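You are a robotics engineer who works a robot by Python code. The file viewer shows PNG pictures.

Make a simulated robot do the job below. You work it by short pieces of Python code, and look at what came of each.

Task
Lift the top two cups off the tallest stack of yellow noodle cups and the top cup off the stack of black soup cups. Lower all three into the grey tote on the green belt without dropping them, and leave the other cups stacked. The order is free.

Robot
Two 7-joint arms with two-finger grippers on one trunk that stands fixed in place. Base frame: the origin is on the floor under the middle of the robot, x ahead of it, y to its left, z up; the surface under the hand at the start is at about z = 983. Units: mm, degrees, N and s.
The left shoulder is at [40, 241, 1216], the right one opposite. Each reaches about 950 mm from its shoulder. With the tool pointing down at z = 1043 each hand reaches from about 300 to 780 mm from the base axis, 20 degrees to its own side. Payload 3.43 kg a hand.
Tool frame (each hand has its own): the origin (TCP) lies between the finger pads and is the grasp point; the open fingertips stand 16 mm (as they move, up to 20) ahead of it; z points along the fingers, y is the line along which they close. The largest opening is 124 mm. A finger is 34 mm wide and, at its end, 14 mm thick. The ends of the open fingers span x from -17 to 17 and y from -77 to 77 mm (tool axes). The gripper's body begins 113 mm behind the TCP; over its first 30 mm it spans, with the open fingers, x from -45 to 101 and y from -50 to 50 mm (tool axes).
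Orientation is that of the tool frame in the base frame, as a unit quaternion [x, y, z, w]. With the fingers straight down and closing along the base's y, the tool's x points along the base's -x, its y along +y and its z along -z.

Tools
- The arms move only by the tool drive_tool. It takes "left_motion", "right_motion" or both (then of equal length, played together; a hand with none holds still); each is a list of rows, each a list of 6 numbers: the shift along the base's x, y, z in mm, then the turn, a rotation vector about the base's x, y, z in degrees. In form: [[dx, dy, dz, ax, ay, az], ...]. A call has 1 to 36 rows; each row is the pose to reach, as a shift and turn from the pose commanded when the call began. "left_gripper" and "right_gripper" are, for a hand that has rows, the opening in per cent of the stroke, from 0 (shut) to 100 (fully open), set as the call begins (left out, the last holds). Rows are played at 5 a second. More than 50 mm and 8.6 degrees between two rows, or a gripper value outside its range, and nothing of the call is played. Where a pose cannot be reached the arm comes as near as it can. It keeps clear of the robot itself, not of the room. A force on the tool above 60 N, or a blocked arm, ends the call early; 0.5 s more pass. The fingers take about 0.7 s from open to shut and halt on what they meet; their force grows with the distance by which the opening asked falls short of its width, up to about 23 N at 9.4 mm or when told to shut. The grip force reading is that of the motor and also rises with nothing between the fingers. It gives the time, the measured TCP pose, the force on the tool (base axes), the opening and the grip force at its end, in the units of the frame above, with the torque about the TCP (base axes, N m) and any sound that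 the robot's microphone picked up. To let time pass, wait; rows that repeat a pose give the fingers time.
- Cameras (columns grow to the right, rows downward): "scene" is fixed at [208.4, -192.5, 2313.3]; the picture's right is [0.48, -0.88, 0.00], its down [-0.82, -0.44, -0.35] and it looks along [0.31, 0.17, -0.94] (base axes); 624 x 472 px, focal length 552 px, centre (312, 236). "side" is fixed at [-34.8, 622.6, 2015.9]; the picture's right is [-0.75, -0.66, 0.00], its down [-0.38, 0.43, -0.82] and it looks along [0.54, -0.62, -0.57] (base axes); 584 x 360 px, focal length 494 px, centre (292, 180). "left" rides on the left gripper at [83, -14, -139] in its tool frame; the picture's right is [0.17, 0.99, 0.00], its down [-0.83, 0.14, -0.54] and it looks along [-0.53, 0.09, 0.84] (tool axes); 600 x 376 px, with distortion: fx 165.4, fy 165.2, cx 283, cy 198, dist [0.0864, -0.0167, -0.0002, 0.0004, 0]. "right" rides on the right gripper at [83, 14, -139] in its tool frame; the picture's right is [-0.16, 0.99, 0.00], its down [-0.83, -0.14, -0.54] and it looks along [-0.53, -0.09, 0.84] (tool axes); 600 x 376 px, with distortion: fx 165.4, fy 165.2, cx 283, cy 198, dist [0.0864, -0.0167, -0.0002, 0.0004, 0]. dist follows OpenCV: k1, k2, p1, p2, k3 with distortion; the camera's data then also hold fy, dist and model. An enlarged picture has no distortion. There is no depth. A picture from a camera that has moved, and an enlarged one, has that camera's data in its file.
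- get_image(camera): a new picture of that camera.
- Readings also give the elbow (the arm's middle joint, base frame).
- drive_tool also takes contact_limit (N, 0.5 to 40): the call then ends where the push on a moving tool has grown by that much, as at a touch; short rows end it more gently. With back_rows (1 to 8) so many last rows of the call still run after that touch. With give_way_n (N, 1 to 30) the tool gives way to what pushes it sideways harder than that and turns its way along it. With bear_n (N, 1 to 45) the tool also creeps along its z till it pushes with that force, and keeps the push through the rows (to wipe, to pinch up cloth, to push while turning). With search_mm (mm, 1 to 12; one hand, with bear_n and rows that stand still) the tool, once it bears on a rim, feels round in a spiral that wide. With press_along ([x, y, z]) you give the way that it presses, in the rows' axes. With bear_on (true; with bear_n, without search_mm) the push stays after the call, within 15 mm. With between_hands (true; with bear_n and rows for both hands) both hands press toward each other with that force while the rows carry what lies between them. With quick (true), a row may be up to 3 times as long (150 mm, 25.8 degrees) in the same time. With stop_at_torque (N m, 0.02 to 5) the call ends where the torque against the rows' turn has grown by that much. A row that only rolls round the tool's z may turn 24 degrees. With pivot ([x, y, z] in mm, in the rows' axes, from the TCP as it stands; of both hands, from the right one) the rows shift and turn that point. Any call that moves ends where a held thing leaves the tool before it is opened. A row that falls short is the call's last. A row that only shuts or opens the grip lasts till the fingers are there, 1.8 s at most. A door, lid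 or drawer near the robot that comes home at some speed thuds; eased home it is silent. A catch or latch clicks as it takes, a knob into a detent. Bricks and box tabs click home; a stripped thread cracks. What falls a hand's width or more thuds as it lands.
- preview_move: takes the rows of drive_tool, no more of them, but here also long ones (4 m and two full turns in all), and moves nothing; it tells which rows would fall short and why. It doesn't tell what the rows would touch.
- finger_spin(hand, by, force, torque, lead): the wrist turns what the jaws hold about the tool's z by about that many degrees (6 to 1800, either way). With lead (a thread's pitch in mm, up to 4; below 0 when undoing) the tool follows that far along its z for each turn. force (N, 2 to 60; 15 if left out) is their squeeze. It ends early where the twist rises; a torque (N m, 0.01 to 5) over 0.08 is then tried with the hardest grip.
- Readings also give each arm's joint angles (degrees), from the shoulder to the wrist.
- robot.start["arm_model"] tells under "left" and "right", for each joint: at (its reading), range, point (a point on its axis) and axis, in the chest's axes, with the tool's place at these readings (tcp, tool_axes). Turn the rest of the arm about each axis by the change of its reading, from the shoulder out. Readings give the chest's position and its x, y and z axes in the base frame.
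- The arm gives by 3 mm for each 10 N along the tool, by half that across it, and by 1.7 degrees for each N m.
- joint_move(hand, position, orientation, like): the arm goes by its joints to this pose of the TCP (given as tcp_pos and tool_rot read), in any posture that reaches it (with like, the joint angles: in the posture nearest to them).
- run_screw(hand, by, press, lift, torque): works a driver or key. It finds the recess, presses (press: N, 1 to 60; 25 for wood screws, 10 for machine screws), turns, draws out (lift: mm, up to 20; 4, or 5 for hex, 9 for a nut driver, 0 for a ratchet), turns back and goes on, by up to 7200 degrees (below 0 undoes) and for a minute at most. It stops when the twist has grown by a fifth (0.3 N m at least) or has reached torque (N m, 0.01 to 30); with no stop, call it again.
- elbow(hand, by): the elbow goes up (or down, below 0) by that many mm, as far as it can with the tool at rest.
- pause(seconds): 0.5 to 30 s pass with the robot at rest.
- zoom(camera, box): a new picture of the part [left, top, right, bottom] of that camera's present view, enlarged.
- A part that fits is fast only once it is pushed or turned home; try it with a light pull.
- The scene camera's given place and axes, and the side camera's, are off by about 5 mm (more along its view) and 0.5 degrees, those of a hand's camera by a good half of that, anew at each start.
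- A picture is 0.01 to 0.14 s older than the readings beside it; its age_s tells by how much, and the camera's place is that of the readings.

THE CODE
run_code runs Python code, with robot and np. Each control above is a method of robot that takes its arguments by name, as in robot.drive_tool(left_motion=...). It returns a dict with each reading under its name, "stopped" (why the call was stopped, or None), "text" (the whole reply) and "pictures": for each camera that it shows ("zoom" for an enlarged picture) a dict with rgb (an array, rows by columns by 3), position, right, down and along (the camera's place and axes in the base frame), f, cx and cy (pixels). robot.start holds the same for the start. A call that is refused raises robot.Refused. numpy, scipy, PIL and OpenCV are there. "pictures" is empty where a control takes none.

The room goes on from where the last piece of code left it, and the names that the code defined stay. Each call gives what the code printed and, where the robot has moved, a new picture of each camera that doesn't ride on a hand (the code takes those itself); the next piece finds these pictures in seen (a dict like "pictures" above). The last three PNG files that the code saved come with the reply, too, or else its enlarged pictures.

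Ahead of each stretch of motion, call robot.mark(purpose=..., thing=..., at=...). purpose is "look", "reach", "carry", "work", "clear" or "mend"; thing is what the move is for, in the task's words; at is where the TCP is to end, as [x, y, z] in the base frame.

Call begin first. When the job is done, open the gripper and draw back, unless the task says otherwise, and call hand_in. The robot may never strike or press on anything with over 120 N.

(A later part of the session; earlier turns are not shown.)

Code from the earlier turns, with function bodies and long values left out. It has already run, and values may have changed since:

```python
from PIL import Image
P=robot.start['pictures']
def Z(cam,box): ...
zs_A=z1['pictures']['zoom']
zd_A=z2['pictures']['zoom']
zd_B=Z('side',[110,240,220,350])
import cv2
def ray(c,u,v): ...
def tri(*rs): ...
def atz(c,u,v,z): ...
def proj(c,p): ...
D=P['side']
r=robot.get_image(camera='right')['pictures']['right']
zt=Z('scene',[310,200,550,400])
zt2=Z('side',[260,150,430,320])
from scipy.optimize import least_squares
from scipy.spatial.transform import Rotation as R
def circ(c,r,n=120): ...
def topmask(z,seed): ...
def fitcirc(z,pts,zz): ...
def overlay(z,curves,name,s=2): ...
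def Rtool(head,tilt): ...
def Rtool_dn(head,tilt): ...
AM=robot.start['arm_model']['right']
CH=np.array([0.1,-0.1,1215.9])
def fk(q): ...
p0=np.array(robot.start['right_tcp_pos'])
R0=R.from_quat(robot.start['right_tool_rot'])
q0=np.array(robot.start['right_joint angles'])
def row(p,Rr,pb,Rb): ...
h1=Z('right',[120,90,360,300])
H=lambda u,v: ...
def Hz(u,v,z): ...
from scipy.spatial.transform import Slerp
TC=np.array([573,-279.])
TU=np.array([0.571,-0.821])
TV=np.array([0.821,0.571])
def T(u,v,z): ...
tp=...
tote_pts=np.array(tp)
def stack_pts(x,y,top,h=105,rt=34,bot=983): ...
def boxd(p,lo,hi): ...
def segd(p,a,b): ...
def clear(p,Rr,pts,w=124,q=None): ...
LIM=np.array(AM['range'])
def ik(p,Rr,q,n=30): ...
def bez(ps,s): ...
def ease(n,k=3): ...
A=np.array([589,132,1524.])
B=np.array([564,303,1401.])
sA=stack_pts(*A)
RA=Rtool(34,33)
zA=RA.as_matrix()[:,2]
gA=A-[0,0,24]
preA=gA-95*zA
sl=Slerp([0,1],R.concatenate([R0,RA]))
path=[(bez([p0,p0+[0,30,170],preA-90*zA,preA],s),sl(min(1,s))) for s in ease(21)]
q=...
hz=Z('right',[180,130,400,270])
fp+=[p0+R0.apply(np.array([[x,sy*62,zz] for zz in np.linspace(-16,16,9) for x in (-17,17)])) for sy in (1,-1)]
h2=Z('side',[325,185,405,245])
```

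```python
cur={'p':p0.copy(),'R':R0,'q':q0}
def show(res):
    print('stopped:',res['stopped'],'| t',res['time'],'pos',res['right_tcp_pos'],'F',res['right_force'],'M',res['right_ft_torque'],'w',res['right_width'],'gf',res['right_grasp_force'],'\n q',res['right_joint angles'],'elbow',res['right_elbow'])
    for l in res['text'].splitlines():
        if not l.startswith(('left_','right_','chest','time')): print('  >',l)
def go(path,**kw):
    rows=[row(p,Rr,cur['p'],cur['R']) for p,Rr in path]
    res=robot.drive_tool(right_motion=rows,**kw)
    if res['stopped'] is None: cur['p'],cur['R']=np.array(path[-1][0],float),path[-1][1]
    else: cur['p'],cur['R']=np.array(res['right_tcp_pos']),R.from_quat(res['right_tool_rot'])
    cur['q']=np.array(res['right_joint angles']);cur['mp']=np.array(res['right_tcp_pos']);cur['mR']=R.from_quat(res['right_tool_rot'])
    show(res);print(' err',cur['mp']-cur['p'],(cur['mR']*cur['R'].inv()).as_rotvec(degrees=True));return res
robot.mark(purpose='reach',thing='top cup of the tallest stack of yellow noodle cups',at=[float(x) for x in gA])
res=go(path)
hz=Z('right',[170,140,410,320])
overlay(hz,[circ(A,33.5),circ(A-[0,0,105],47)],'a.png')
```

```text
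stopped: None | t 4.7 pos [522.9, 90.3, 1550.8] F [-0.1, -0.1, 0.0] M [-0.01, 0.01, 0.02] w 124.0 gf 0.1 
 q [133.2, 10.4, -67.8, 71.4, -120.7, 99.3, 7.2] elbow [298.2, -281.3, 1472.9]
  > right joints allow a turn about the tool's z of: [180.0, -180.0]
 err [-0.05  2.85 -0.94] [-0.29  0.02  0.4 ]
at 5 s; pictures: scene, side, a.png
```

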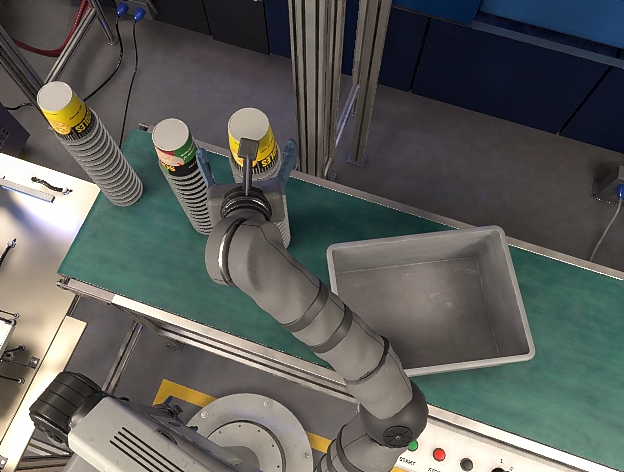

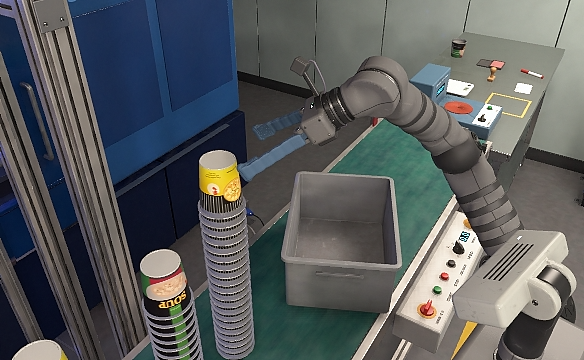

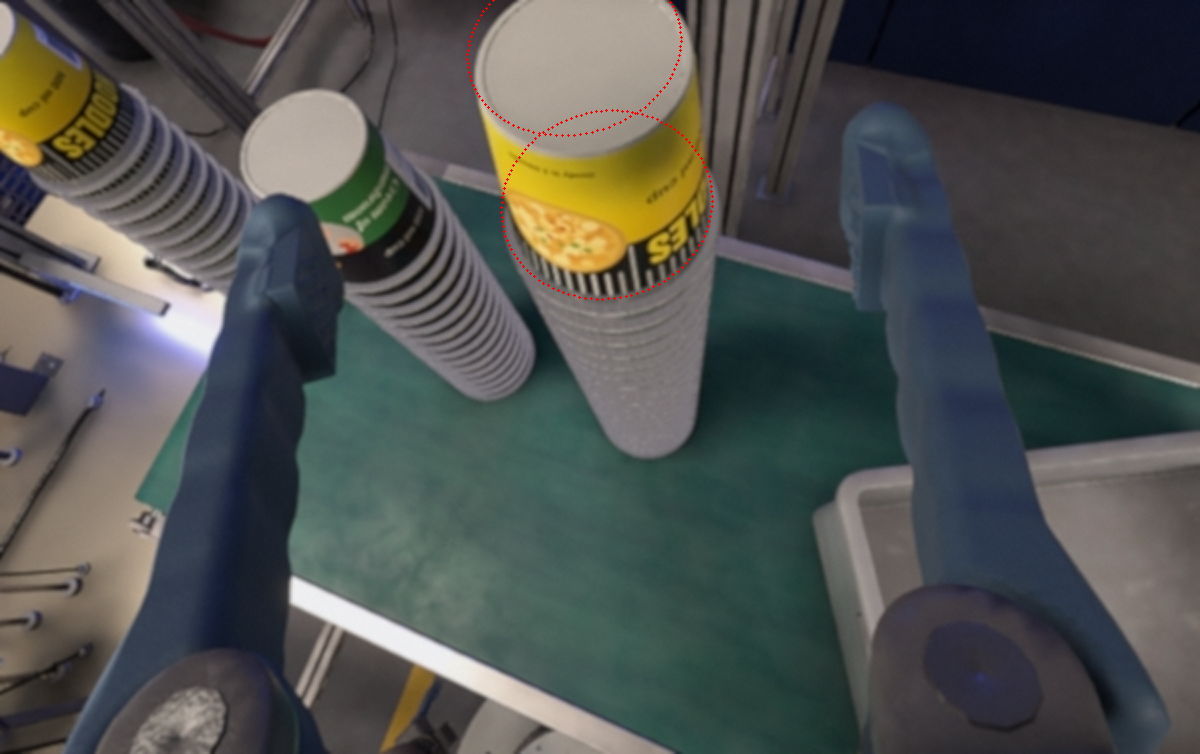

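```python
g=robot.get_image(camera='right'); print(g.get('right_tcp_pos'),g.get('right_tool_rot'),g['pictures']['right']['position'],hz['position'])
hz=Z('right',[190,110,390,240])
def fing(p,Rr,w=124):
    return [p+Rr.apply(np.array([[x,sy*(w/2+9),9] for x in (-17,-10,0,10,17)])) for sy in (1,-1)]
mp,mR=cur['mp'],cur['mR']
print(mR.inv().apply(hz['position']-mp), R0.inv().apply(P['right']['position']-p0))
s1=Z('scene',[185,100,310,195]);d1=Z('side',[190,105,330,205])
overlay(hz,[circ(A,33.5),circ(B,34.7)]+fing(mp,mR),'a.png')
overlay(s1,[circ(A,33.5)]+fing(mp,mR),'b.png')
overlay(d1,[circ(A,33.5)]+fing(mp,mR),'c.png')
```

```text
None None [ 471.7   38.7 1699.4] [ 471.7   38.7 1699.4]
[  85.24   14.24 -141.06] [  82.66   14.05 -141.27]
at 5 s; pictures: a.png, b.png, c.png
```

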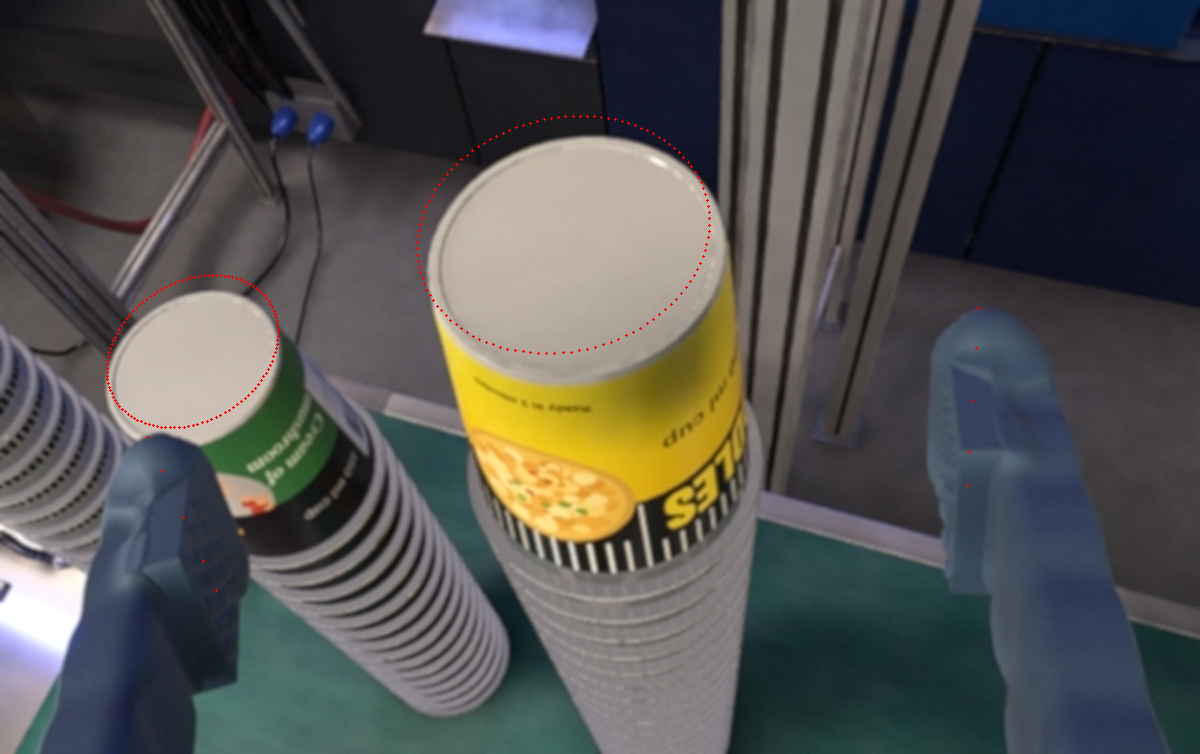

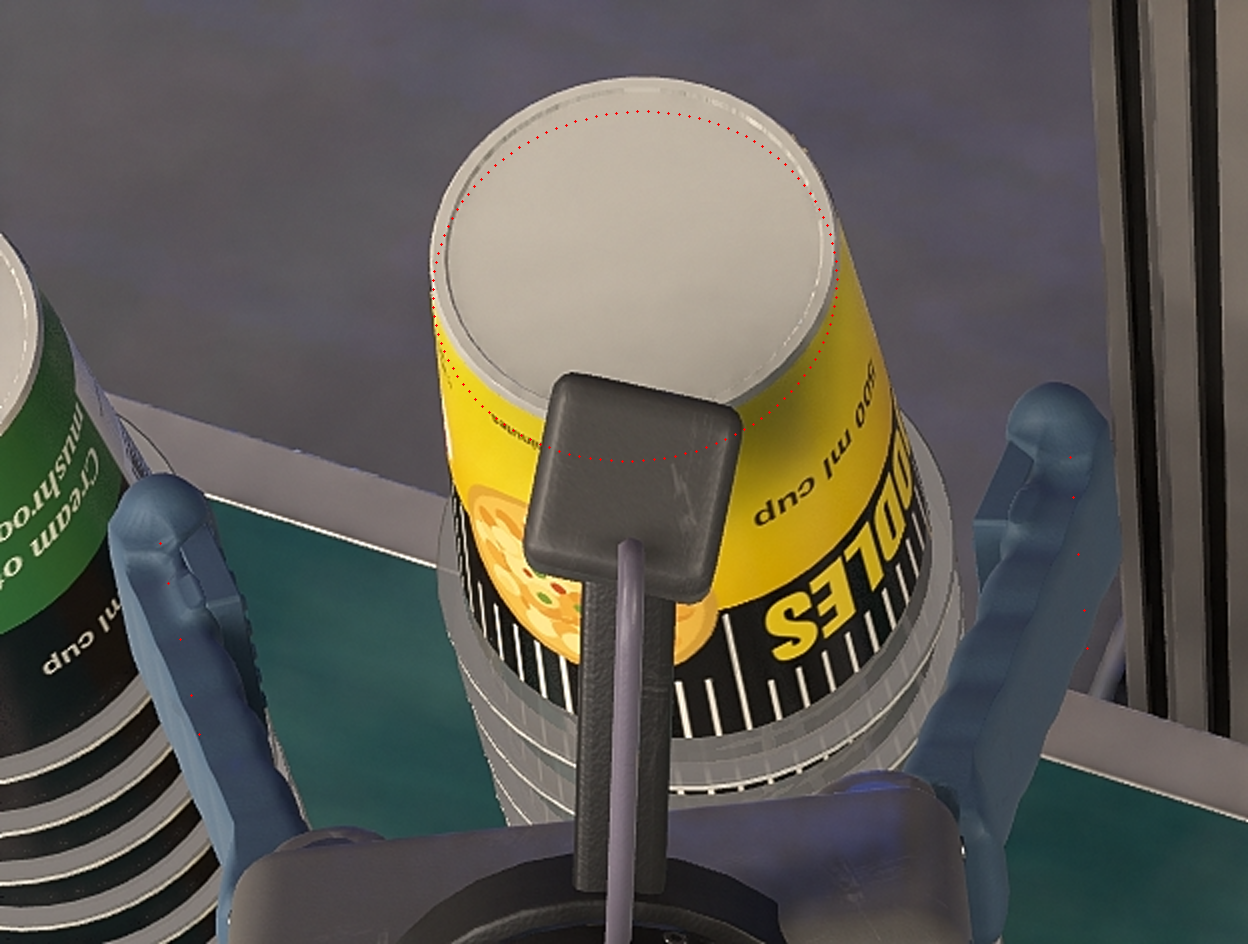

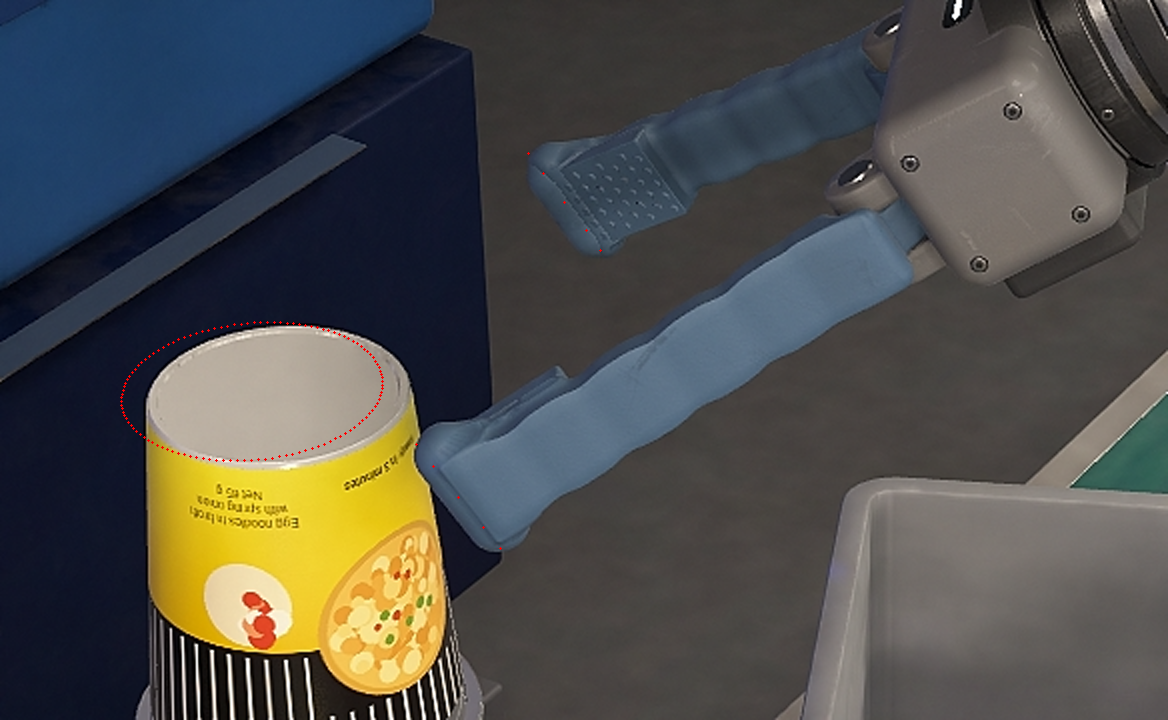

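```python
def camR(c):
    return R.from_matrix(np.c_[c['right'],c['down'],c['along']])
Rct=R0.inv()*camR(P['right']);pct=R0.inv().apply(P['right']['position']-p0)
def toolpose(c):
    Rr=camR(c)*Rct.inv();return c['position']-Rr.apply(pct),Rr
tp1,tR1=toolpose(hz);print('tool now',tp1,tp1-cur['p'],(tR1*RA.inv()).as_rotvec(degrees=True))
def corr(c,x):
    Rc=camR(c);M=(Rc*R.from_rotvec(np.radians(x[3:]))).as_matrix()
    d=dict(c);d['position']=c['position']+Rc.apply(x[:3]);d['right'],d['down'],d['along']=M.T;return d
def rimpts(z,seed,thr=120,sat=60):
    hsv=cv2.cvtColor(z['rgb'],cv2.COLOR_RGB2HSV)
    m=((hsv[...,1]<sat)&(hsv[...,2]>thr)).astype(np.uint8)
    m=cv2.morphologyEx(m,cv2.MORPH_OPEN,cv2.getStructuringElement(cv2.MORPH_ELLIPSE,(21,21)))
    n,l=cv2.connectedComponents(m);mm=(l==l[seed[1],seed[0]]).astype(np.uint8)
    cs,_=cv2.findContours(mm,cv2.RETR_EXTERNAL,cv2.CHAIN_APPROX_NONE)
    return max(cs,key=len)[:,0,:].astype(float)
sub=lambda p,n=24:p[np.linspace(0,len(p)-1,n).astype(int)]
hB=rimpts(hz,(97,183));hB=hB[hB[:,1]<212]
obsC=[(0,zs_A,'A',sub(topmask(zs_A,(282,92)))),(1,zd_A,'A',sub(topmask(zd_A,(268,82)))),(0,zs_A,'B',sub(topmask(zs_A,(77,117)))),(1,zd_B,'B',sub(topmask(zd_B,(277,76)))),(2,hz,'A',sub(rimpts(hz,(288,130)))),(2,hz,'B',sub(hB))]
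hf=lambda u,v:np.array([(u+.5)/2-.5,(v+.5)/2-.5])
obsF=[(0,s1,tp1,tR1,1,-1,hf(165,518)),(0,s1,tp1,tR1,1,1,hf(1055,430)),
      (1,d1,tp1,tR1,1,-1,hf(448,451)),(1,d1,tp1,tR1,-1,-1,hf(498,519)),(1,d1,tp1,tR1,1,1,hf(554,168)),(1,d1,tp1,tR1,-1,1,hf(596,227)),
      (1,h2,p0,R0,1,1,hf(387,618)),(1,h2,p0,R0,-1,1,hf(293,568)),(1,h2,p0,R0,1,-1,hf(806,268)),(1,h2,p0,R0,-1,-1,hf(714,222)),
      (2,hz,tp1,tR1,1,-1,hf(167,482)),(2,hz,tp1,tR1,1,1,hf(990,365))]
def resid(x):
    cs=x[:18].reshape(3,6);C={'A':x[18:22],'B':x[22:26]};fb=x[26:29];o=[]
    o+=list(cs[0]/[5,5,8,.5,.5,.5])+list(cs[1]/[5,5,8,.5,.5,.5])+list(cs[2]/[2.5,2.5,3,.3,.3,.3])+list((fb-[10,70,9])/[1,1,.7])
    for k,z,n,pts in obsC:
        c=corr(z,cs[k]);q=np.array([atz(c,u,v,C[n][2]) for u,v in pts]);o+=list((np.linalg.norm(q[:,:2]-C[n][:2],axis=1)-C[n][3])/1.0)
    for k,z,p,Rr,sx,sy,uv in obsF:
        c=corr(z,cs[k]);w=p+Rr.apply(fb*[sx,sy,1]);o+=list((proj(c,w)[0]-uv)*((w-c['position'])@c['along'])/c['f']/0.7)
    return np.array(o)
sol=least_squares(resid,np.r_[np.zeros(18),A,33.5,B,34.7,10,70,9],loss='soft_l1')
X=sol.x;CS=X[:18].reshape(3,6);print(CS,X[18:22],X[22:26],X[26:],sol.fun[-24:])
overlay(corr(hz,CS[2]),[circ(X[18:21],X[21]),circ(X[22:25],X[25]),circ([*X[18:20],985],47),circ([*X[22:24],985],47),circ(X[18:21]-[0,0,105],47)],'a.png')
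zt=Z('scene',[310,200,550,400])
ztc=corr(zt,CS[0])
rect=lambda hu,hv,z:np.array([T(a*hu,b*hv,z) for s in np.linspace(-1,1,40) for a,b in((s,1),(s,-1),(1,s),(-1,s))])
overlay(ztc,[rect(186,136,1162),rect(200,150,1162),rect(186,136,986)],'b.png')
zt2=Z('side',[260,150,430,320]);overlay(corr(zt2,CS[1]),[rect(186,136,1162),rect(200,150,1162),rect(186,136,986)],'c.png')
```

```text
tool now [ 524.26   91.3  1552.91] [1.31 3.85 1.17] [-0.15  0.09  0.28]
[[  2.12   2.78  -4.61  -0.4   -0.08   0.28]
 [-10.93  -0.45  -2.29   0.03   0.43  -0.4 ]
 [ -2.01  -5.41   1.92  -0.38   0.02  -0.07]] [ 587.96  130.6  1522.31   33.73] [ 559.72  301.94 1399.62   34.82] [10.37 70.12  8.59] [-0.01 -0.23  0.35  0.16 -0.16  1.11 -0.01 -0.07  0.03  0.36  0.59  0.53
 -0.21 -0.58  0.5  -0.53 -0.22 -0.21  0.76  0.69 -0.24 -0.92 -0.18 -1.59]
at 5 s; pictures: a.png, b.png, c.png
```

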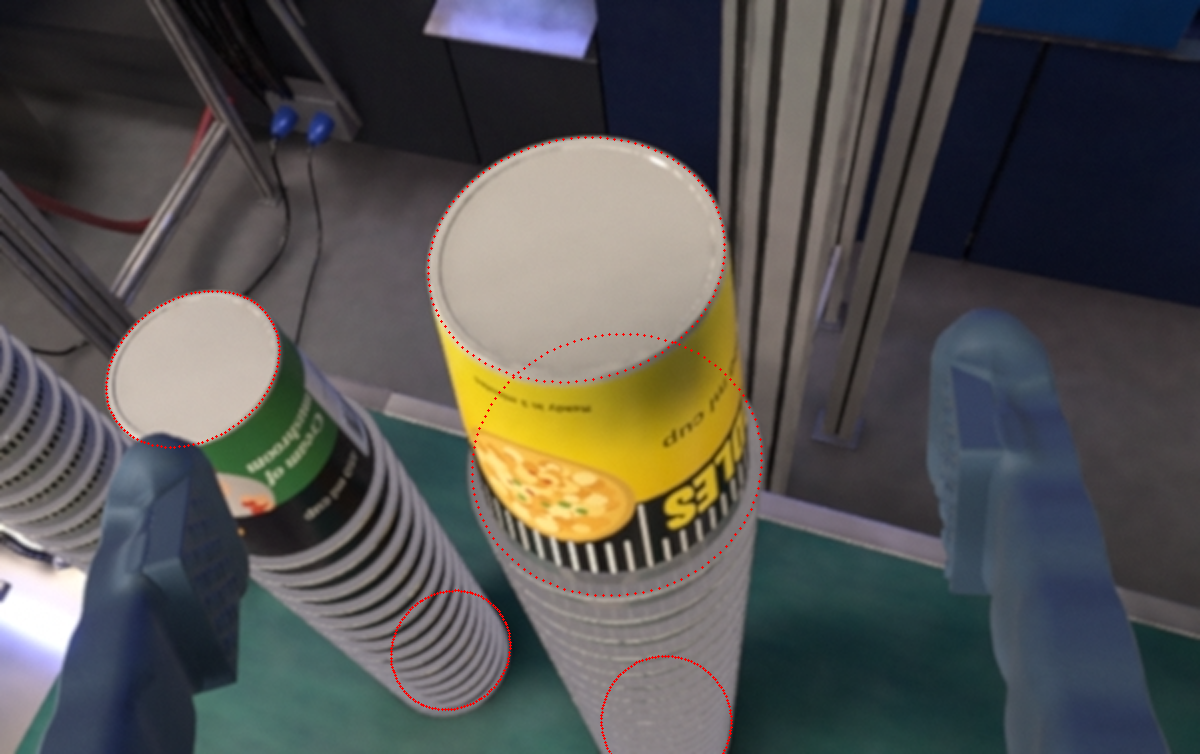

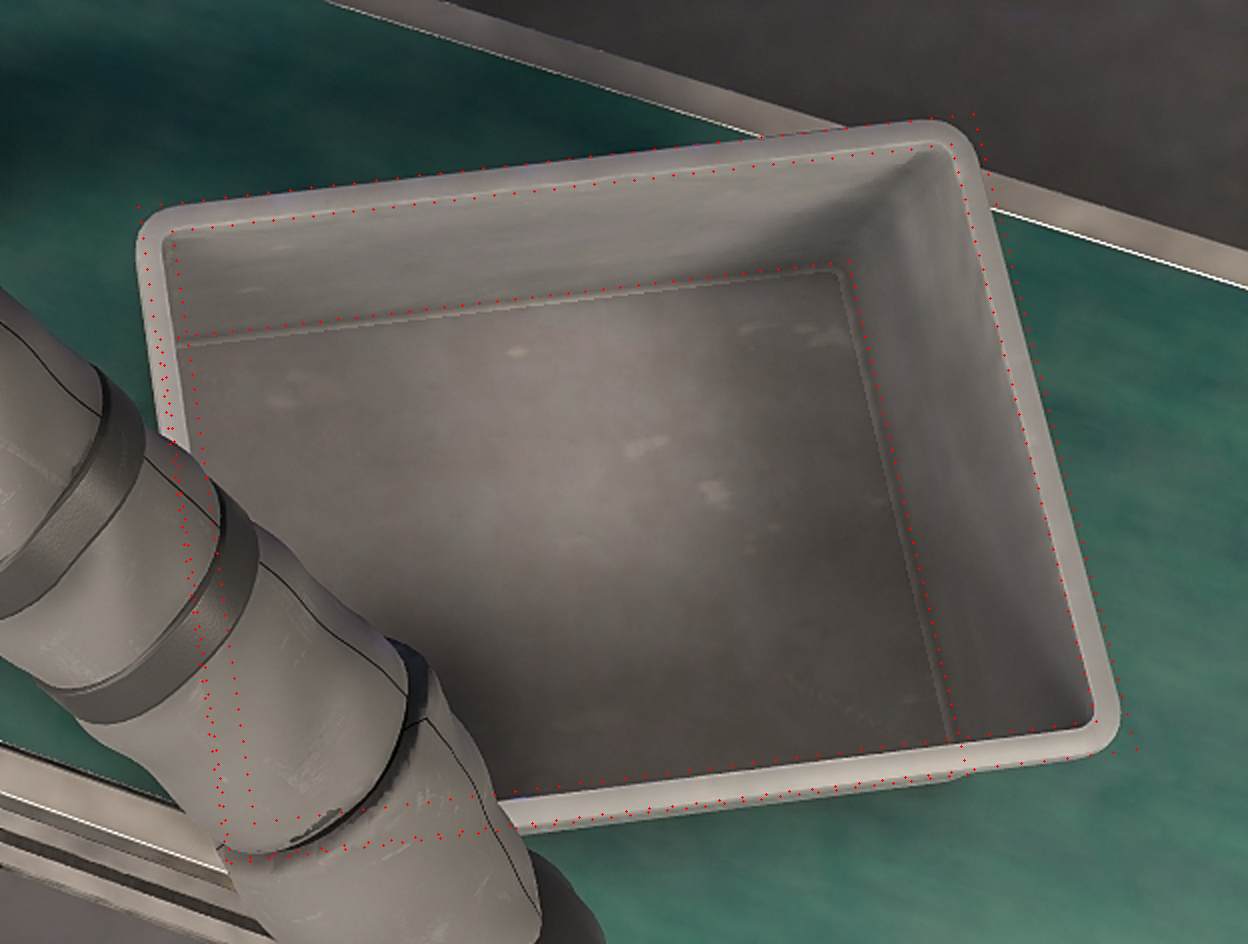

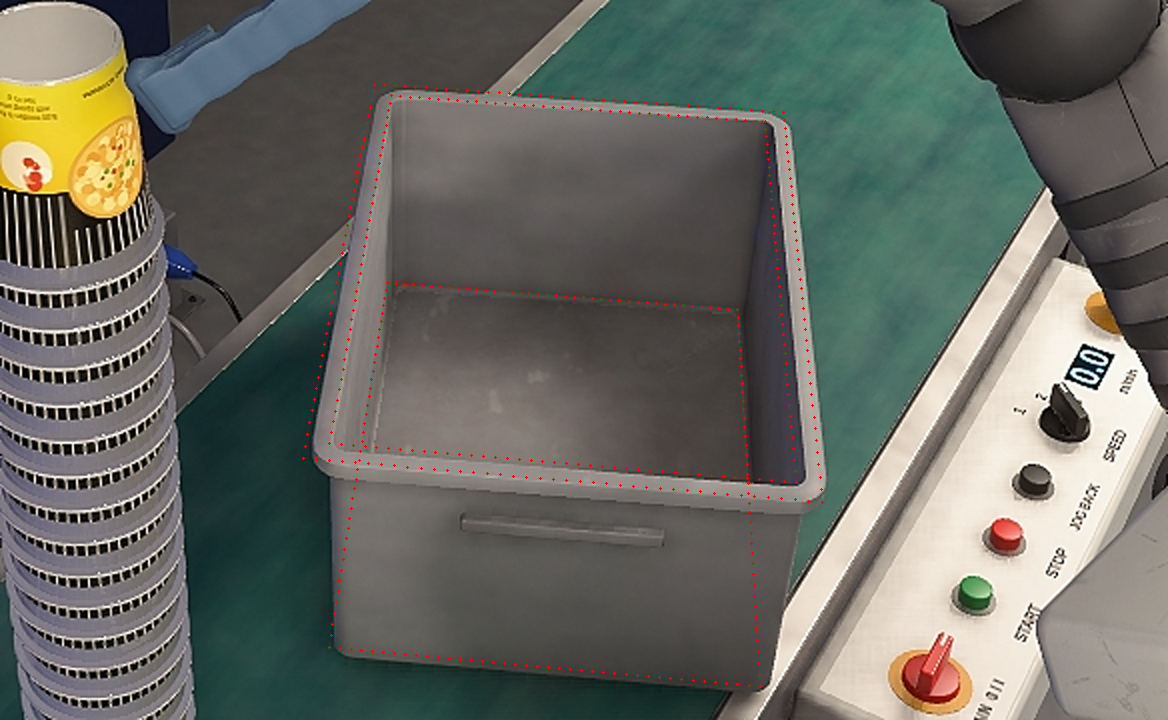

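```python
A=X[18:21].copy();B=X[22:25].copy();TC=TC-2*TU-2*TV;tote_pts[:,:2]+=-2*TU-2*TV
hd=lambda h:np.array([np.cos(np.radians(h)),np.sin(np.radians(h)),0])
gA=A-[0,0,25]-1*hd(34)
def line(p1,R1,n,k=2):
    pa,Ra=cur['p'],cur['R'];sl=Slerp([0,1],R.concatenate([Ra,R1]))
    return [(pa+(np.array(p1)-pa)*s,sl(min(s,1))) for s in ease(n,k)]
robot.mark(purpose='reach',thing='top cup of the tallest stack of yellow noodle cups',at=[float(x) for x in gA])
res=go(line(gA-[0,1.2,0],RA,7),right_gripper=80)
hz=Z('right',[190,140,390,270]);tpp,tRR=toolpose(hz)
print('cup axis in tool',tRR.inv().apply(A-[0,0,25]-tpp),tpp)
overlay(corr(hz,CS[2]),[circ(A,33.7)],'a.png')
s1=Z('scene',[195,85,310,175]);overlay(corr(s1,CS[0]),[circ(A,33.7)],'b.png')
d1=Z('side',[170,125,290,225]);overlay(corr(d1,CS[1]),[circ(A,33.7)],'c.png')
```

```text
stopped: None | t 6.5 pos [589.1, 129.9, 1498.9] F [0.6, 1.0, -0.1] M [-0.03, 0.02, 0.0] w 98.8 gf 0.0 
 q [126.4, 5.3, -70.1, 66.8, -123.5, 91.4, 8.7] elbow [329.7, -245.8, 1442.4]
  > right joints allow a turn about the tool's z of: [180.0, -180.0]
 err [1.97 1.05 1.59] [-0.24  0.04  0.3 ]
cup axis in tool [-1.98 -1.13 -1.99] [ 590.86  131.21 1497.89]
at 6 s; pictures: scene, side, a.png, b.png, c.png
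```

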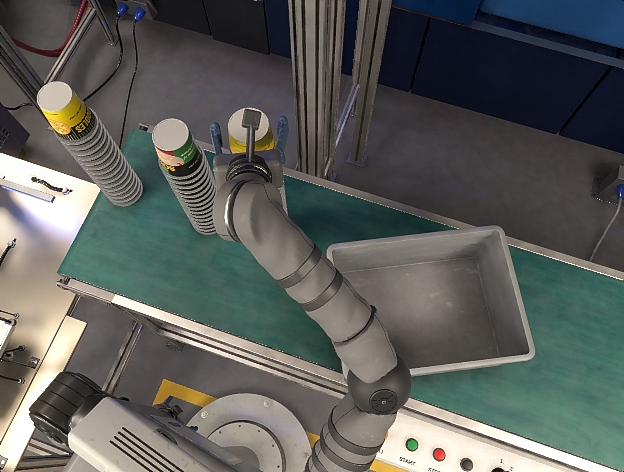

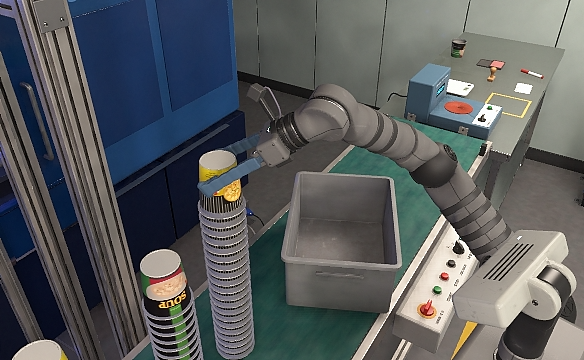

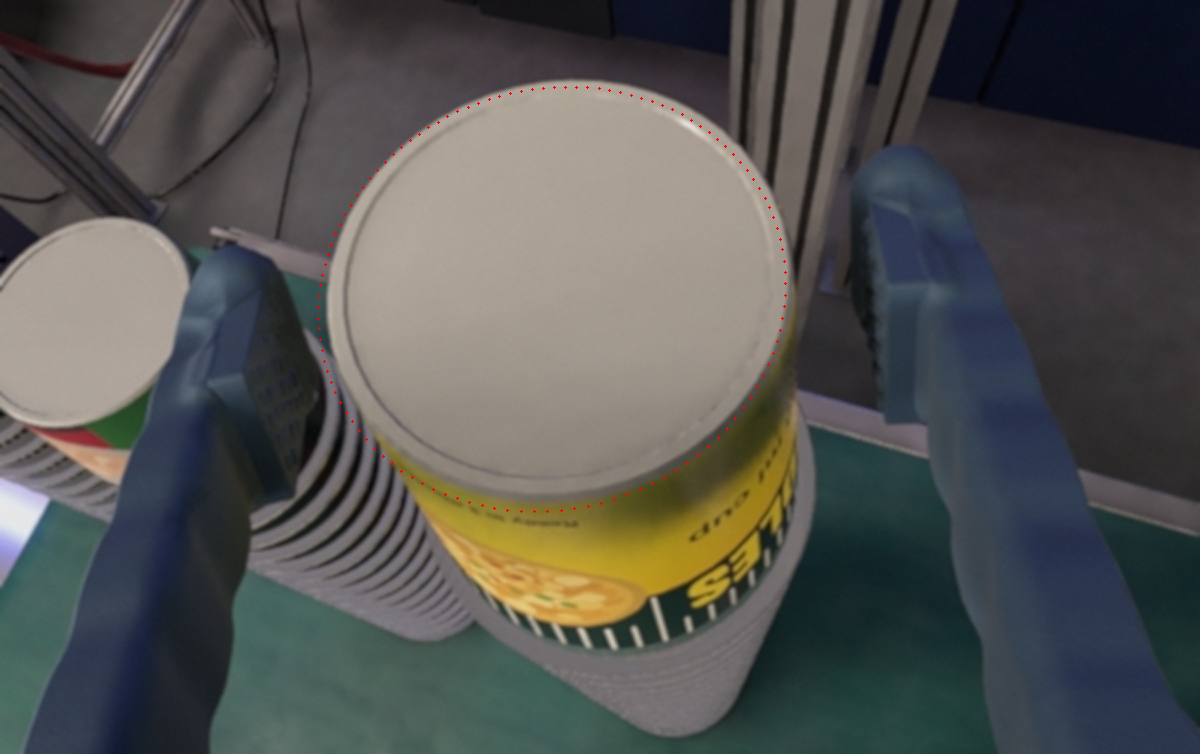

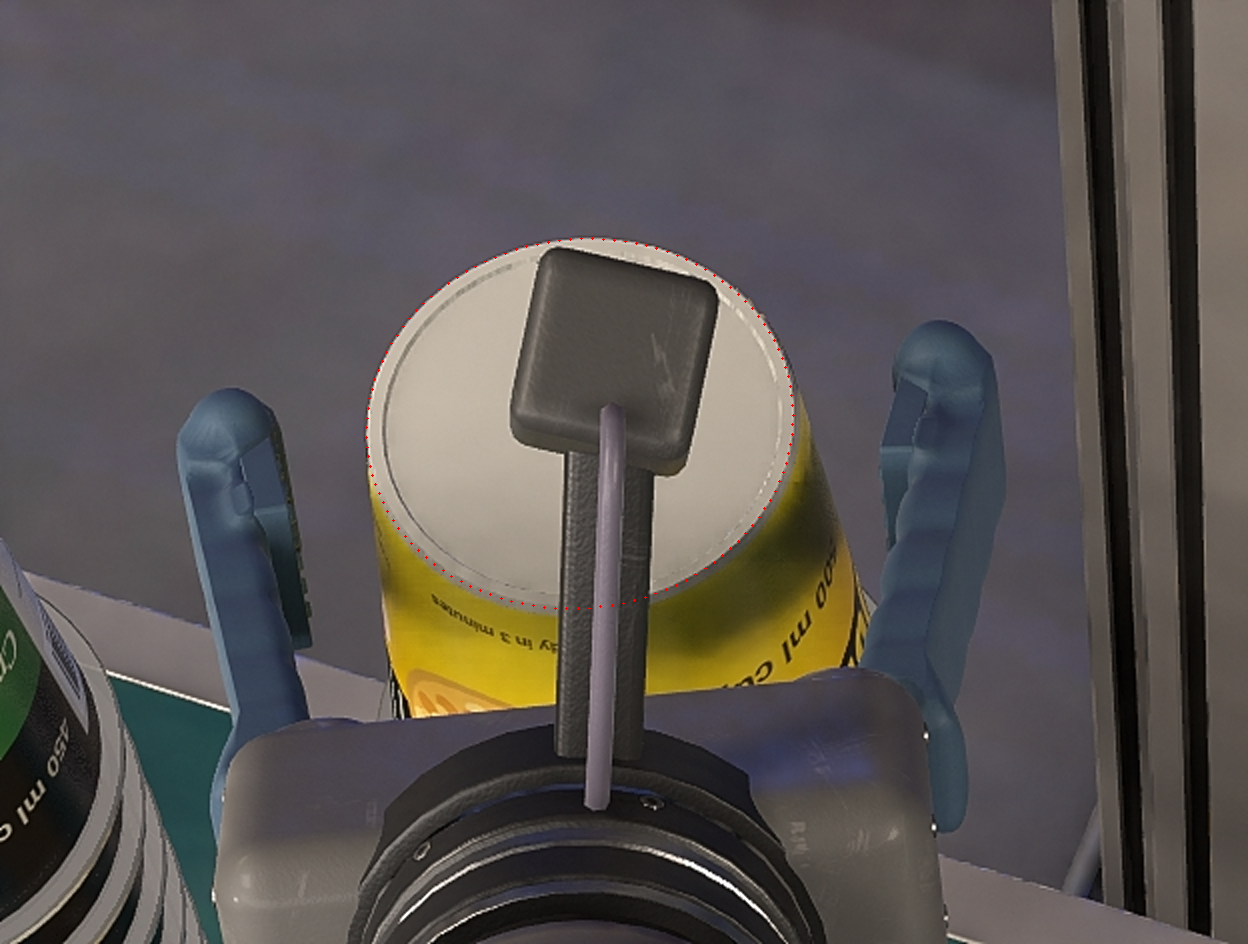

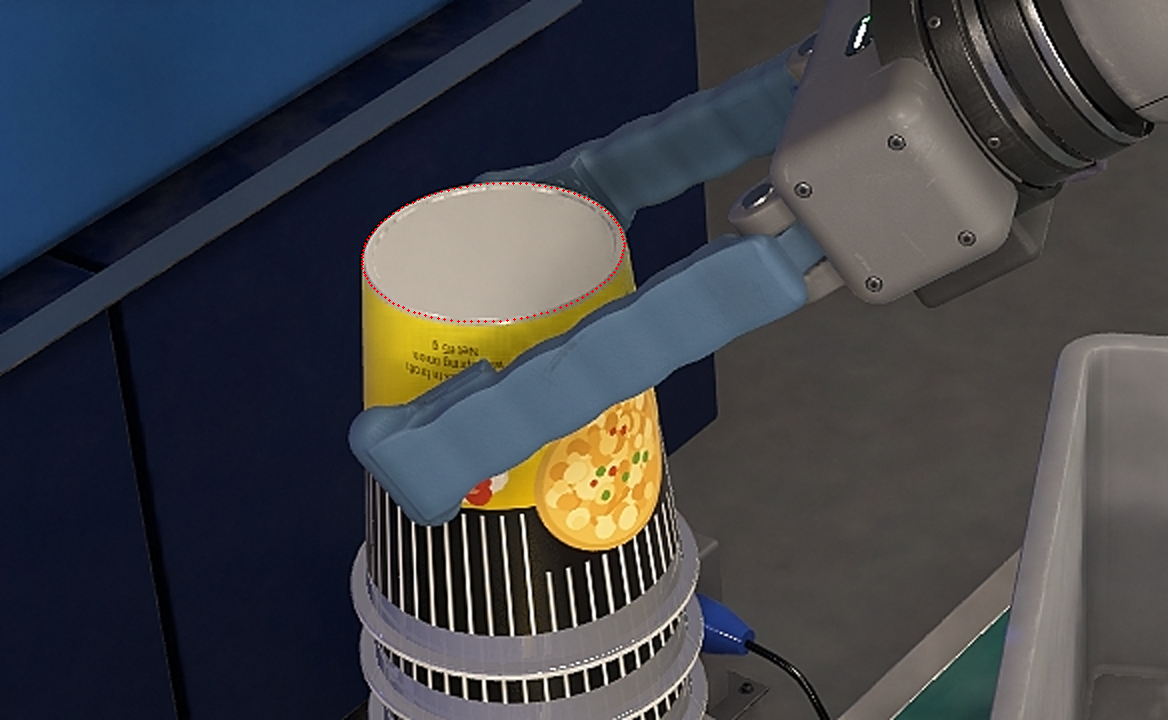

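```python
res=go([(cur['p'],cur['R'])],right_gripper=55.5)
hz=Z('right',[190,140,390,270]);tpp,tRR=toolpose(hz)
print('cup axis in tool',tRR.inv().apply(A-[0,0,25]-tpp),tpp)
overlay(corr(hz,CS[2]),[circ(A,33.7)],'a.png')
s1=Z('scene',[195,85,310,175]);overlay(corr(s1,CS[0]),[circ(A,33.7)],'b.png',1)
d1=Z('side',[170,125,290,225]);overlay(corr(d1,CS[1]),[circ(A,33.7)],'c.png',1)
```

```text
stopped: None | t 7.2 pos [589.2, 129.9, 1498.9] F [-0.3, 0.3, 0.1] M [-0.01, 0.01, -0.02] w 71.9 gf 5.4 
 q [126.4, 5.3, -70.1, 66.8, -123.5, 91.4, 8.7] elbow [329.7, -245.8, 1442.4]
  > right joints allow a turn about the tool's z of: [180.0, -180.0]
 err [2.07 1.05 1.59] [-0.24  0.04  0.3 ]
cup axis in tool [-2.05 -1.2  -2.07] [ 590.99  131.22 1497.91]
at 7 s; pictures: scene, side, a.png, b.png, c.png
```

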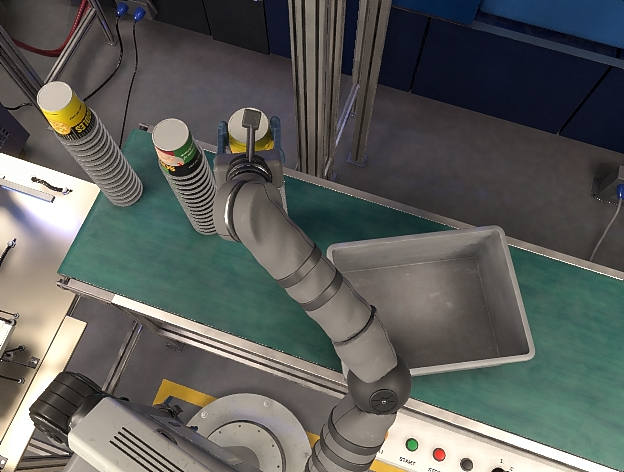

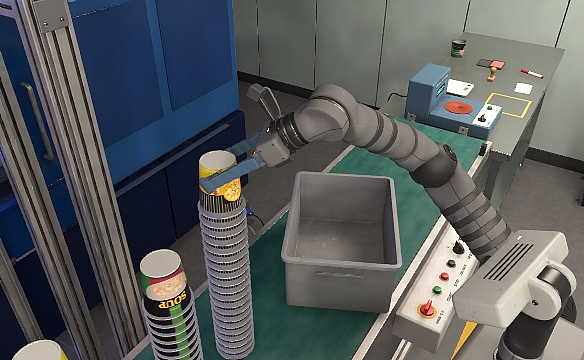

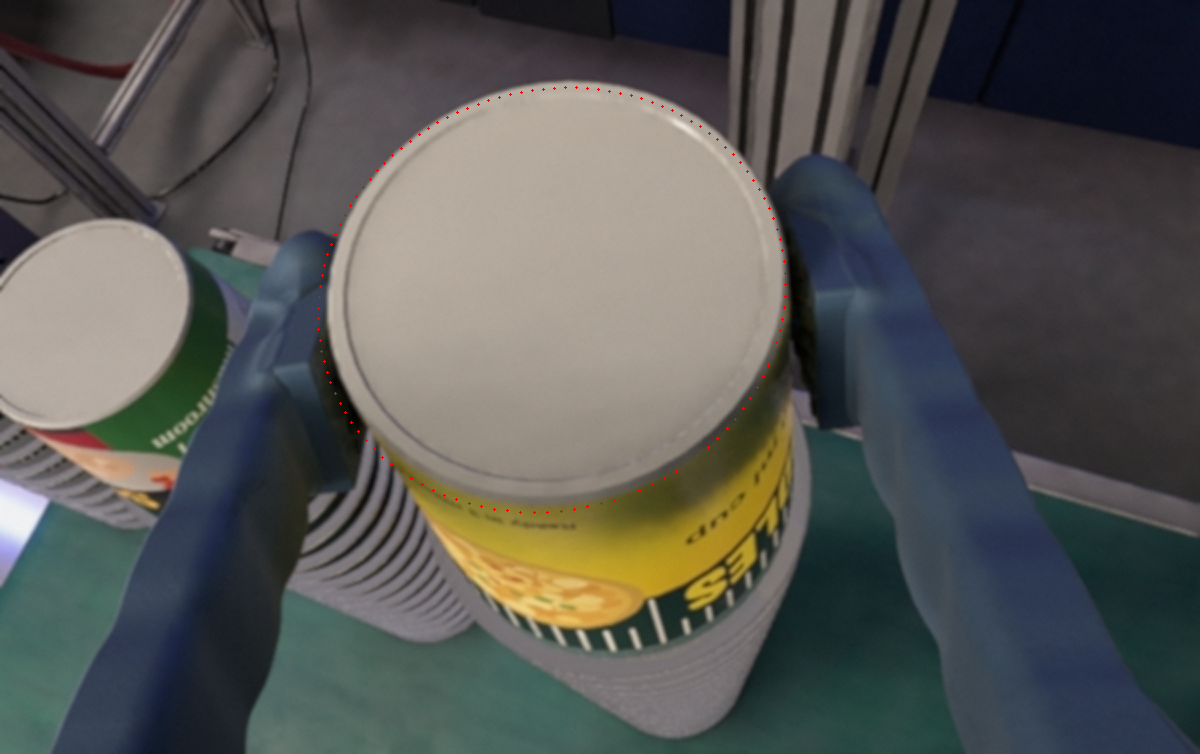

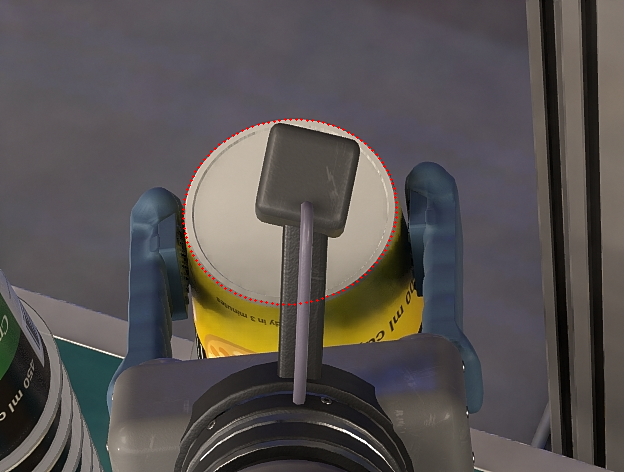

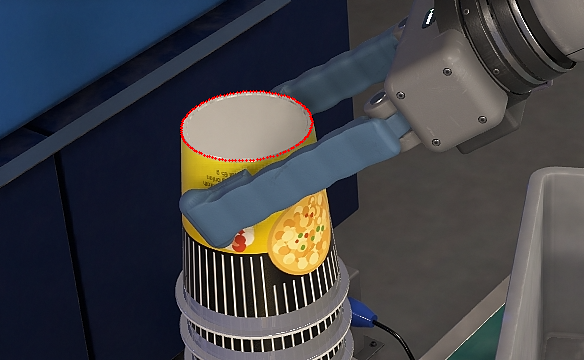

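```python
pl1=T(116,58,1066)
pg=cur['p'].copy()
print(robot.preview_move(right_motion=[[0,0,dz,0,0,0] for dz in (20,40,60,80,100,104)])['text'])
robot.mark(purpose='carry',thing='top yellow noodle cup',at=[float(x) for x in pl1])
res=go([(pg+[0,0,dz],RA) for dz in (2,5,9,14,20,27,35)])
d1=Z('side',[160,115,290,245]);overlay(corr(d1,CS[1]),[circ(A+[0,0,35],33.7),circ(A-[0,0,105+21.6],47)],'c.png',2)
```

```text
every row is in reach
stopped: None | t 9.1 pos [588.3, 129.0, 1532.8] F [0.0, 0.1, -0.4] M [-0.02, -0.02, 0.01] w 71.7 gf 3.8 
 q [129.9, 2.4, -69.8, 58.5, -121.2, 93.0, 3.4] elbow [316.0, -228.2, 1462.1]
  > right joints allow a turn about the tool's z of: [180.0, -180.0]
 err [1.17 0.15 0.49] [-0.29  0.02  0.4 ]
at 9 s; pictures: scene, side, c.png
```

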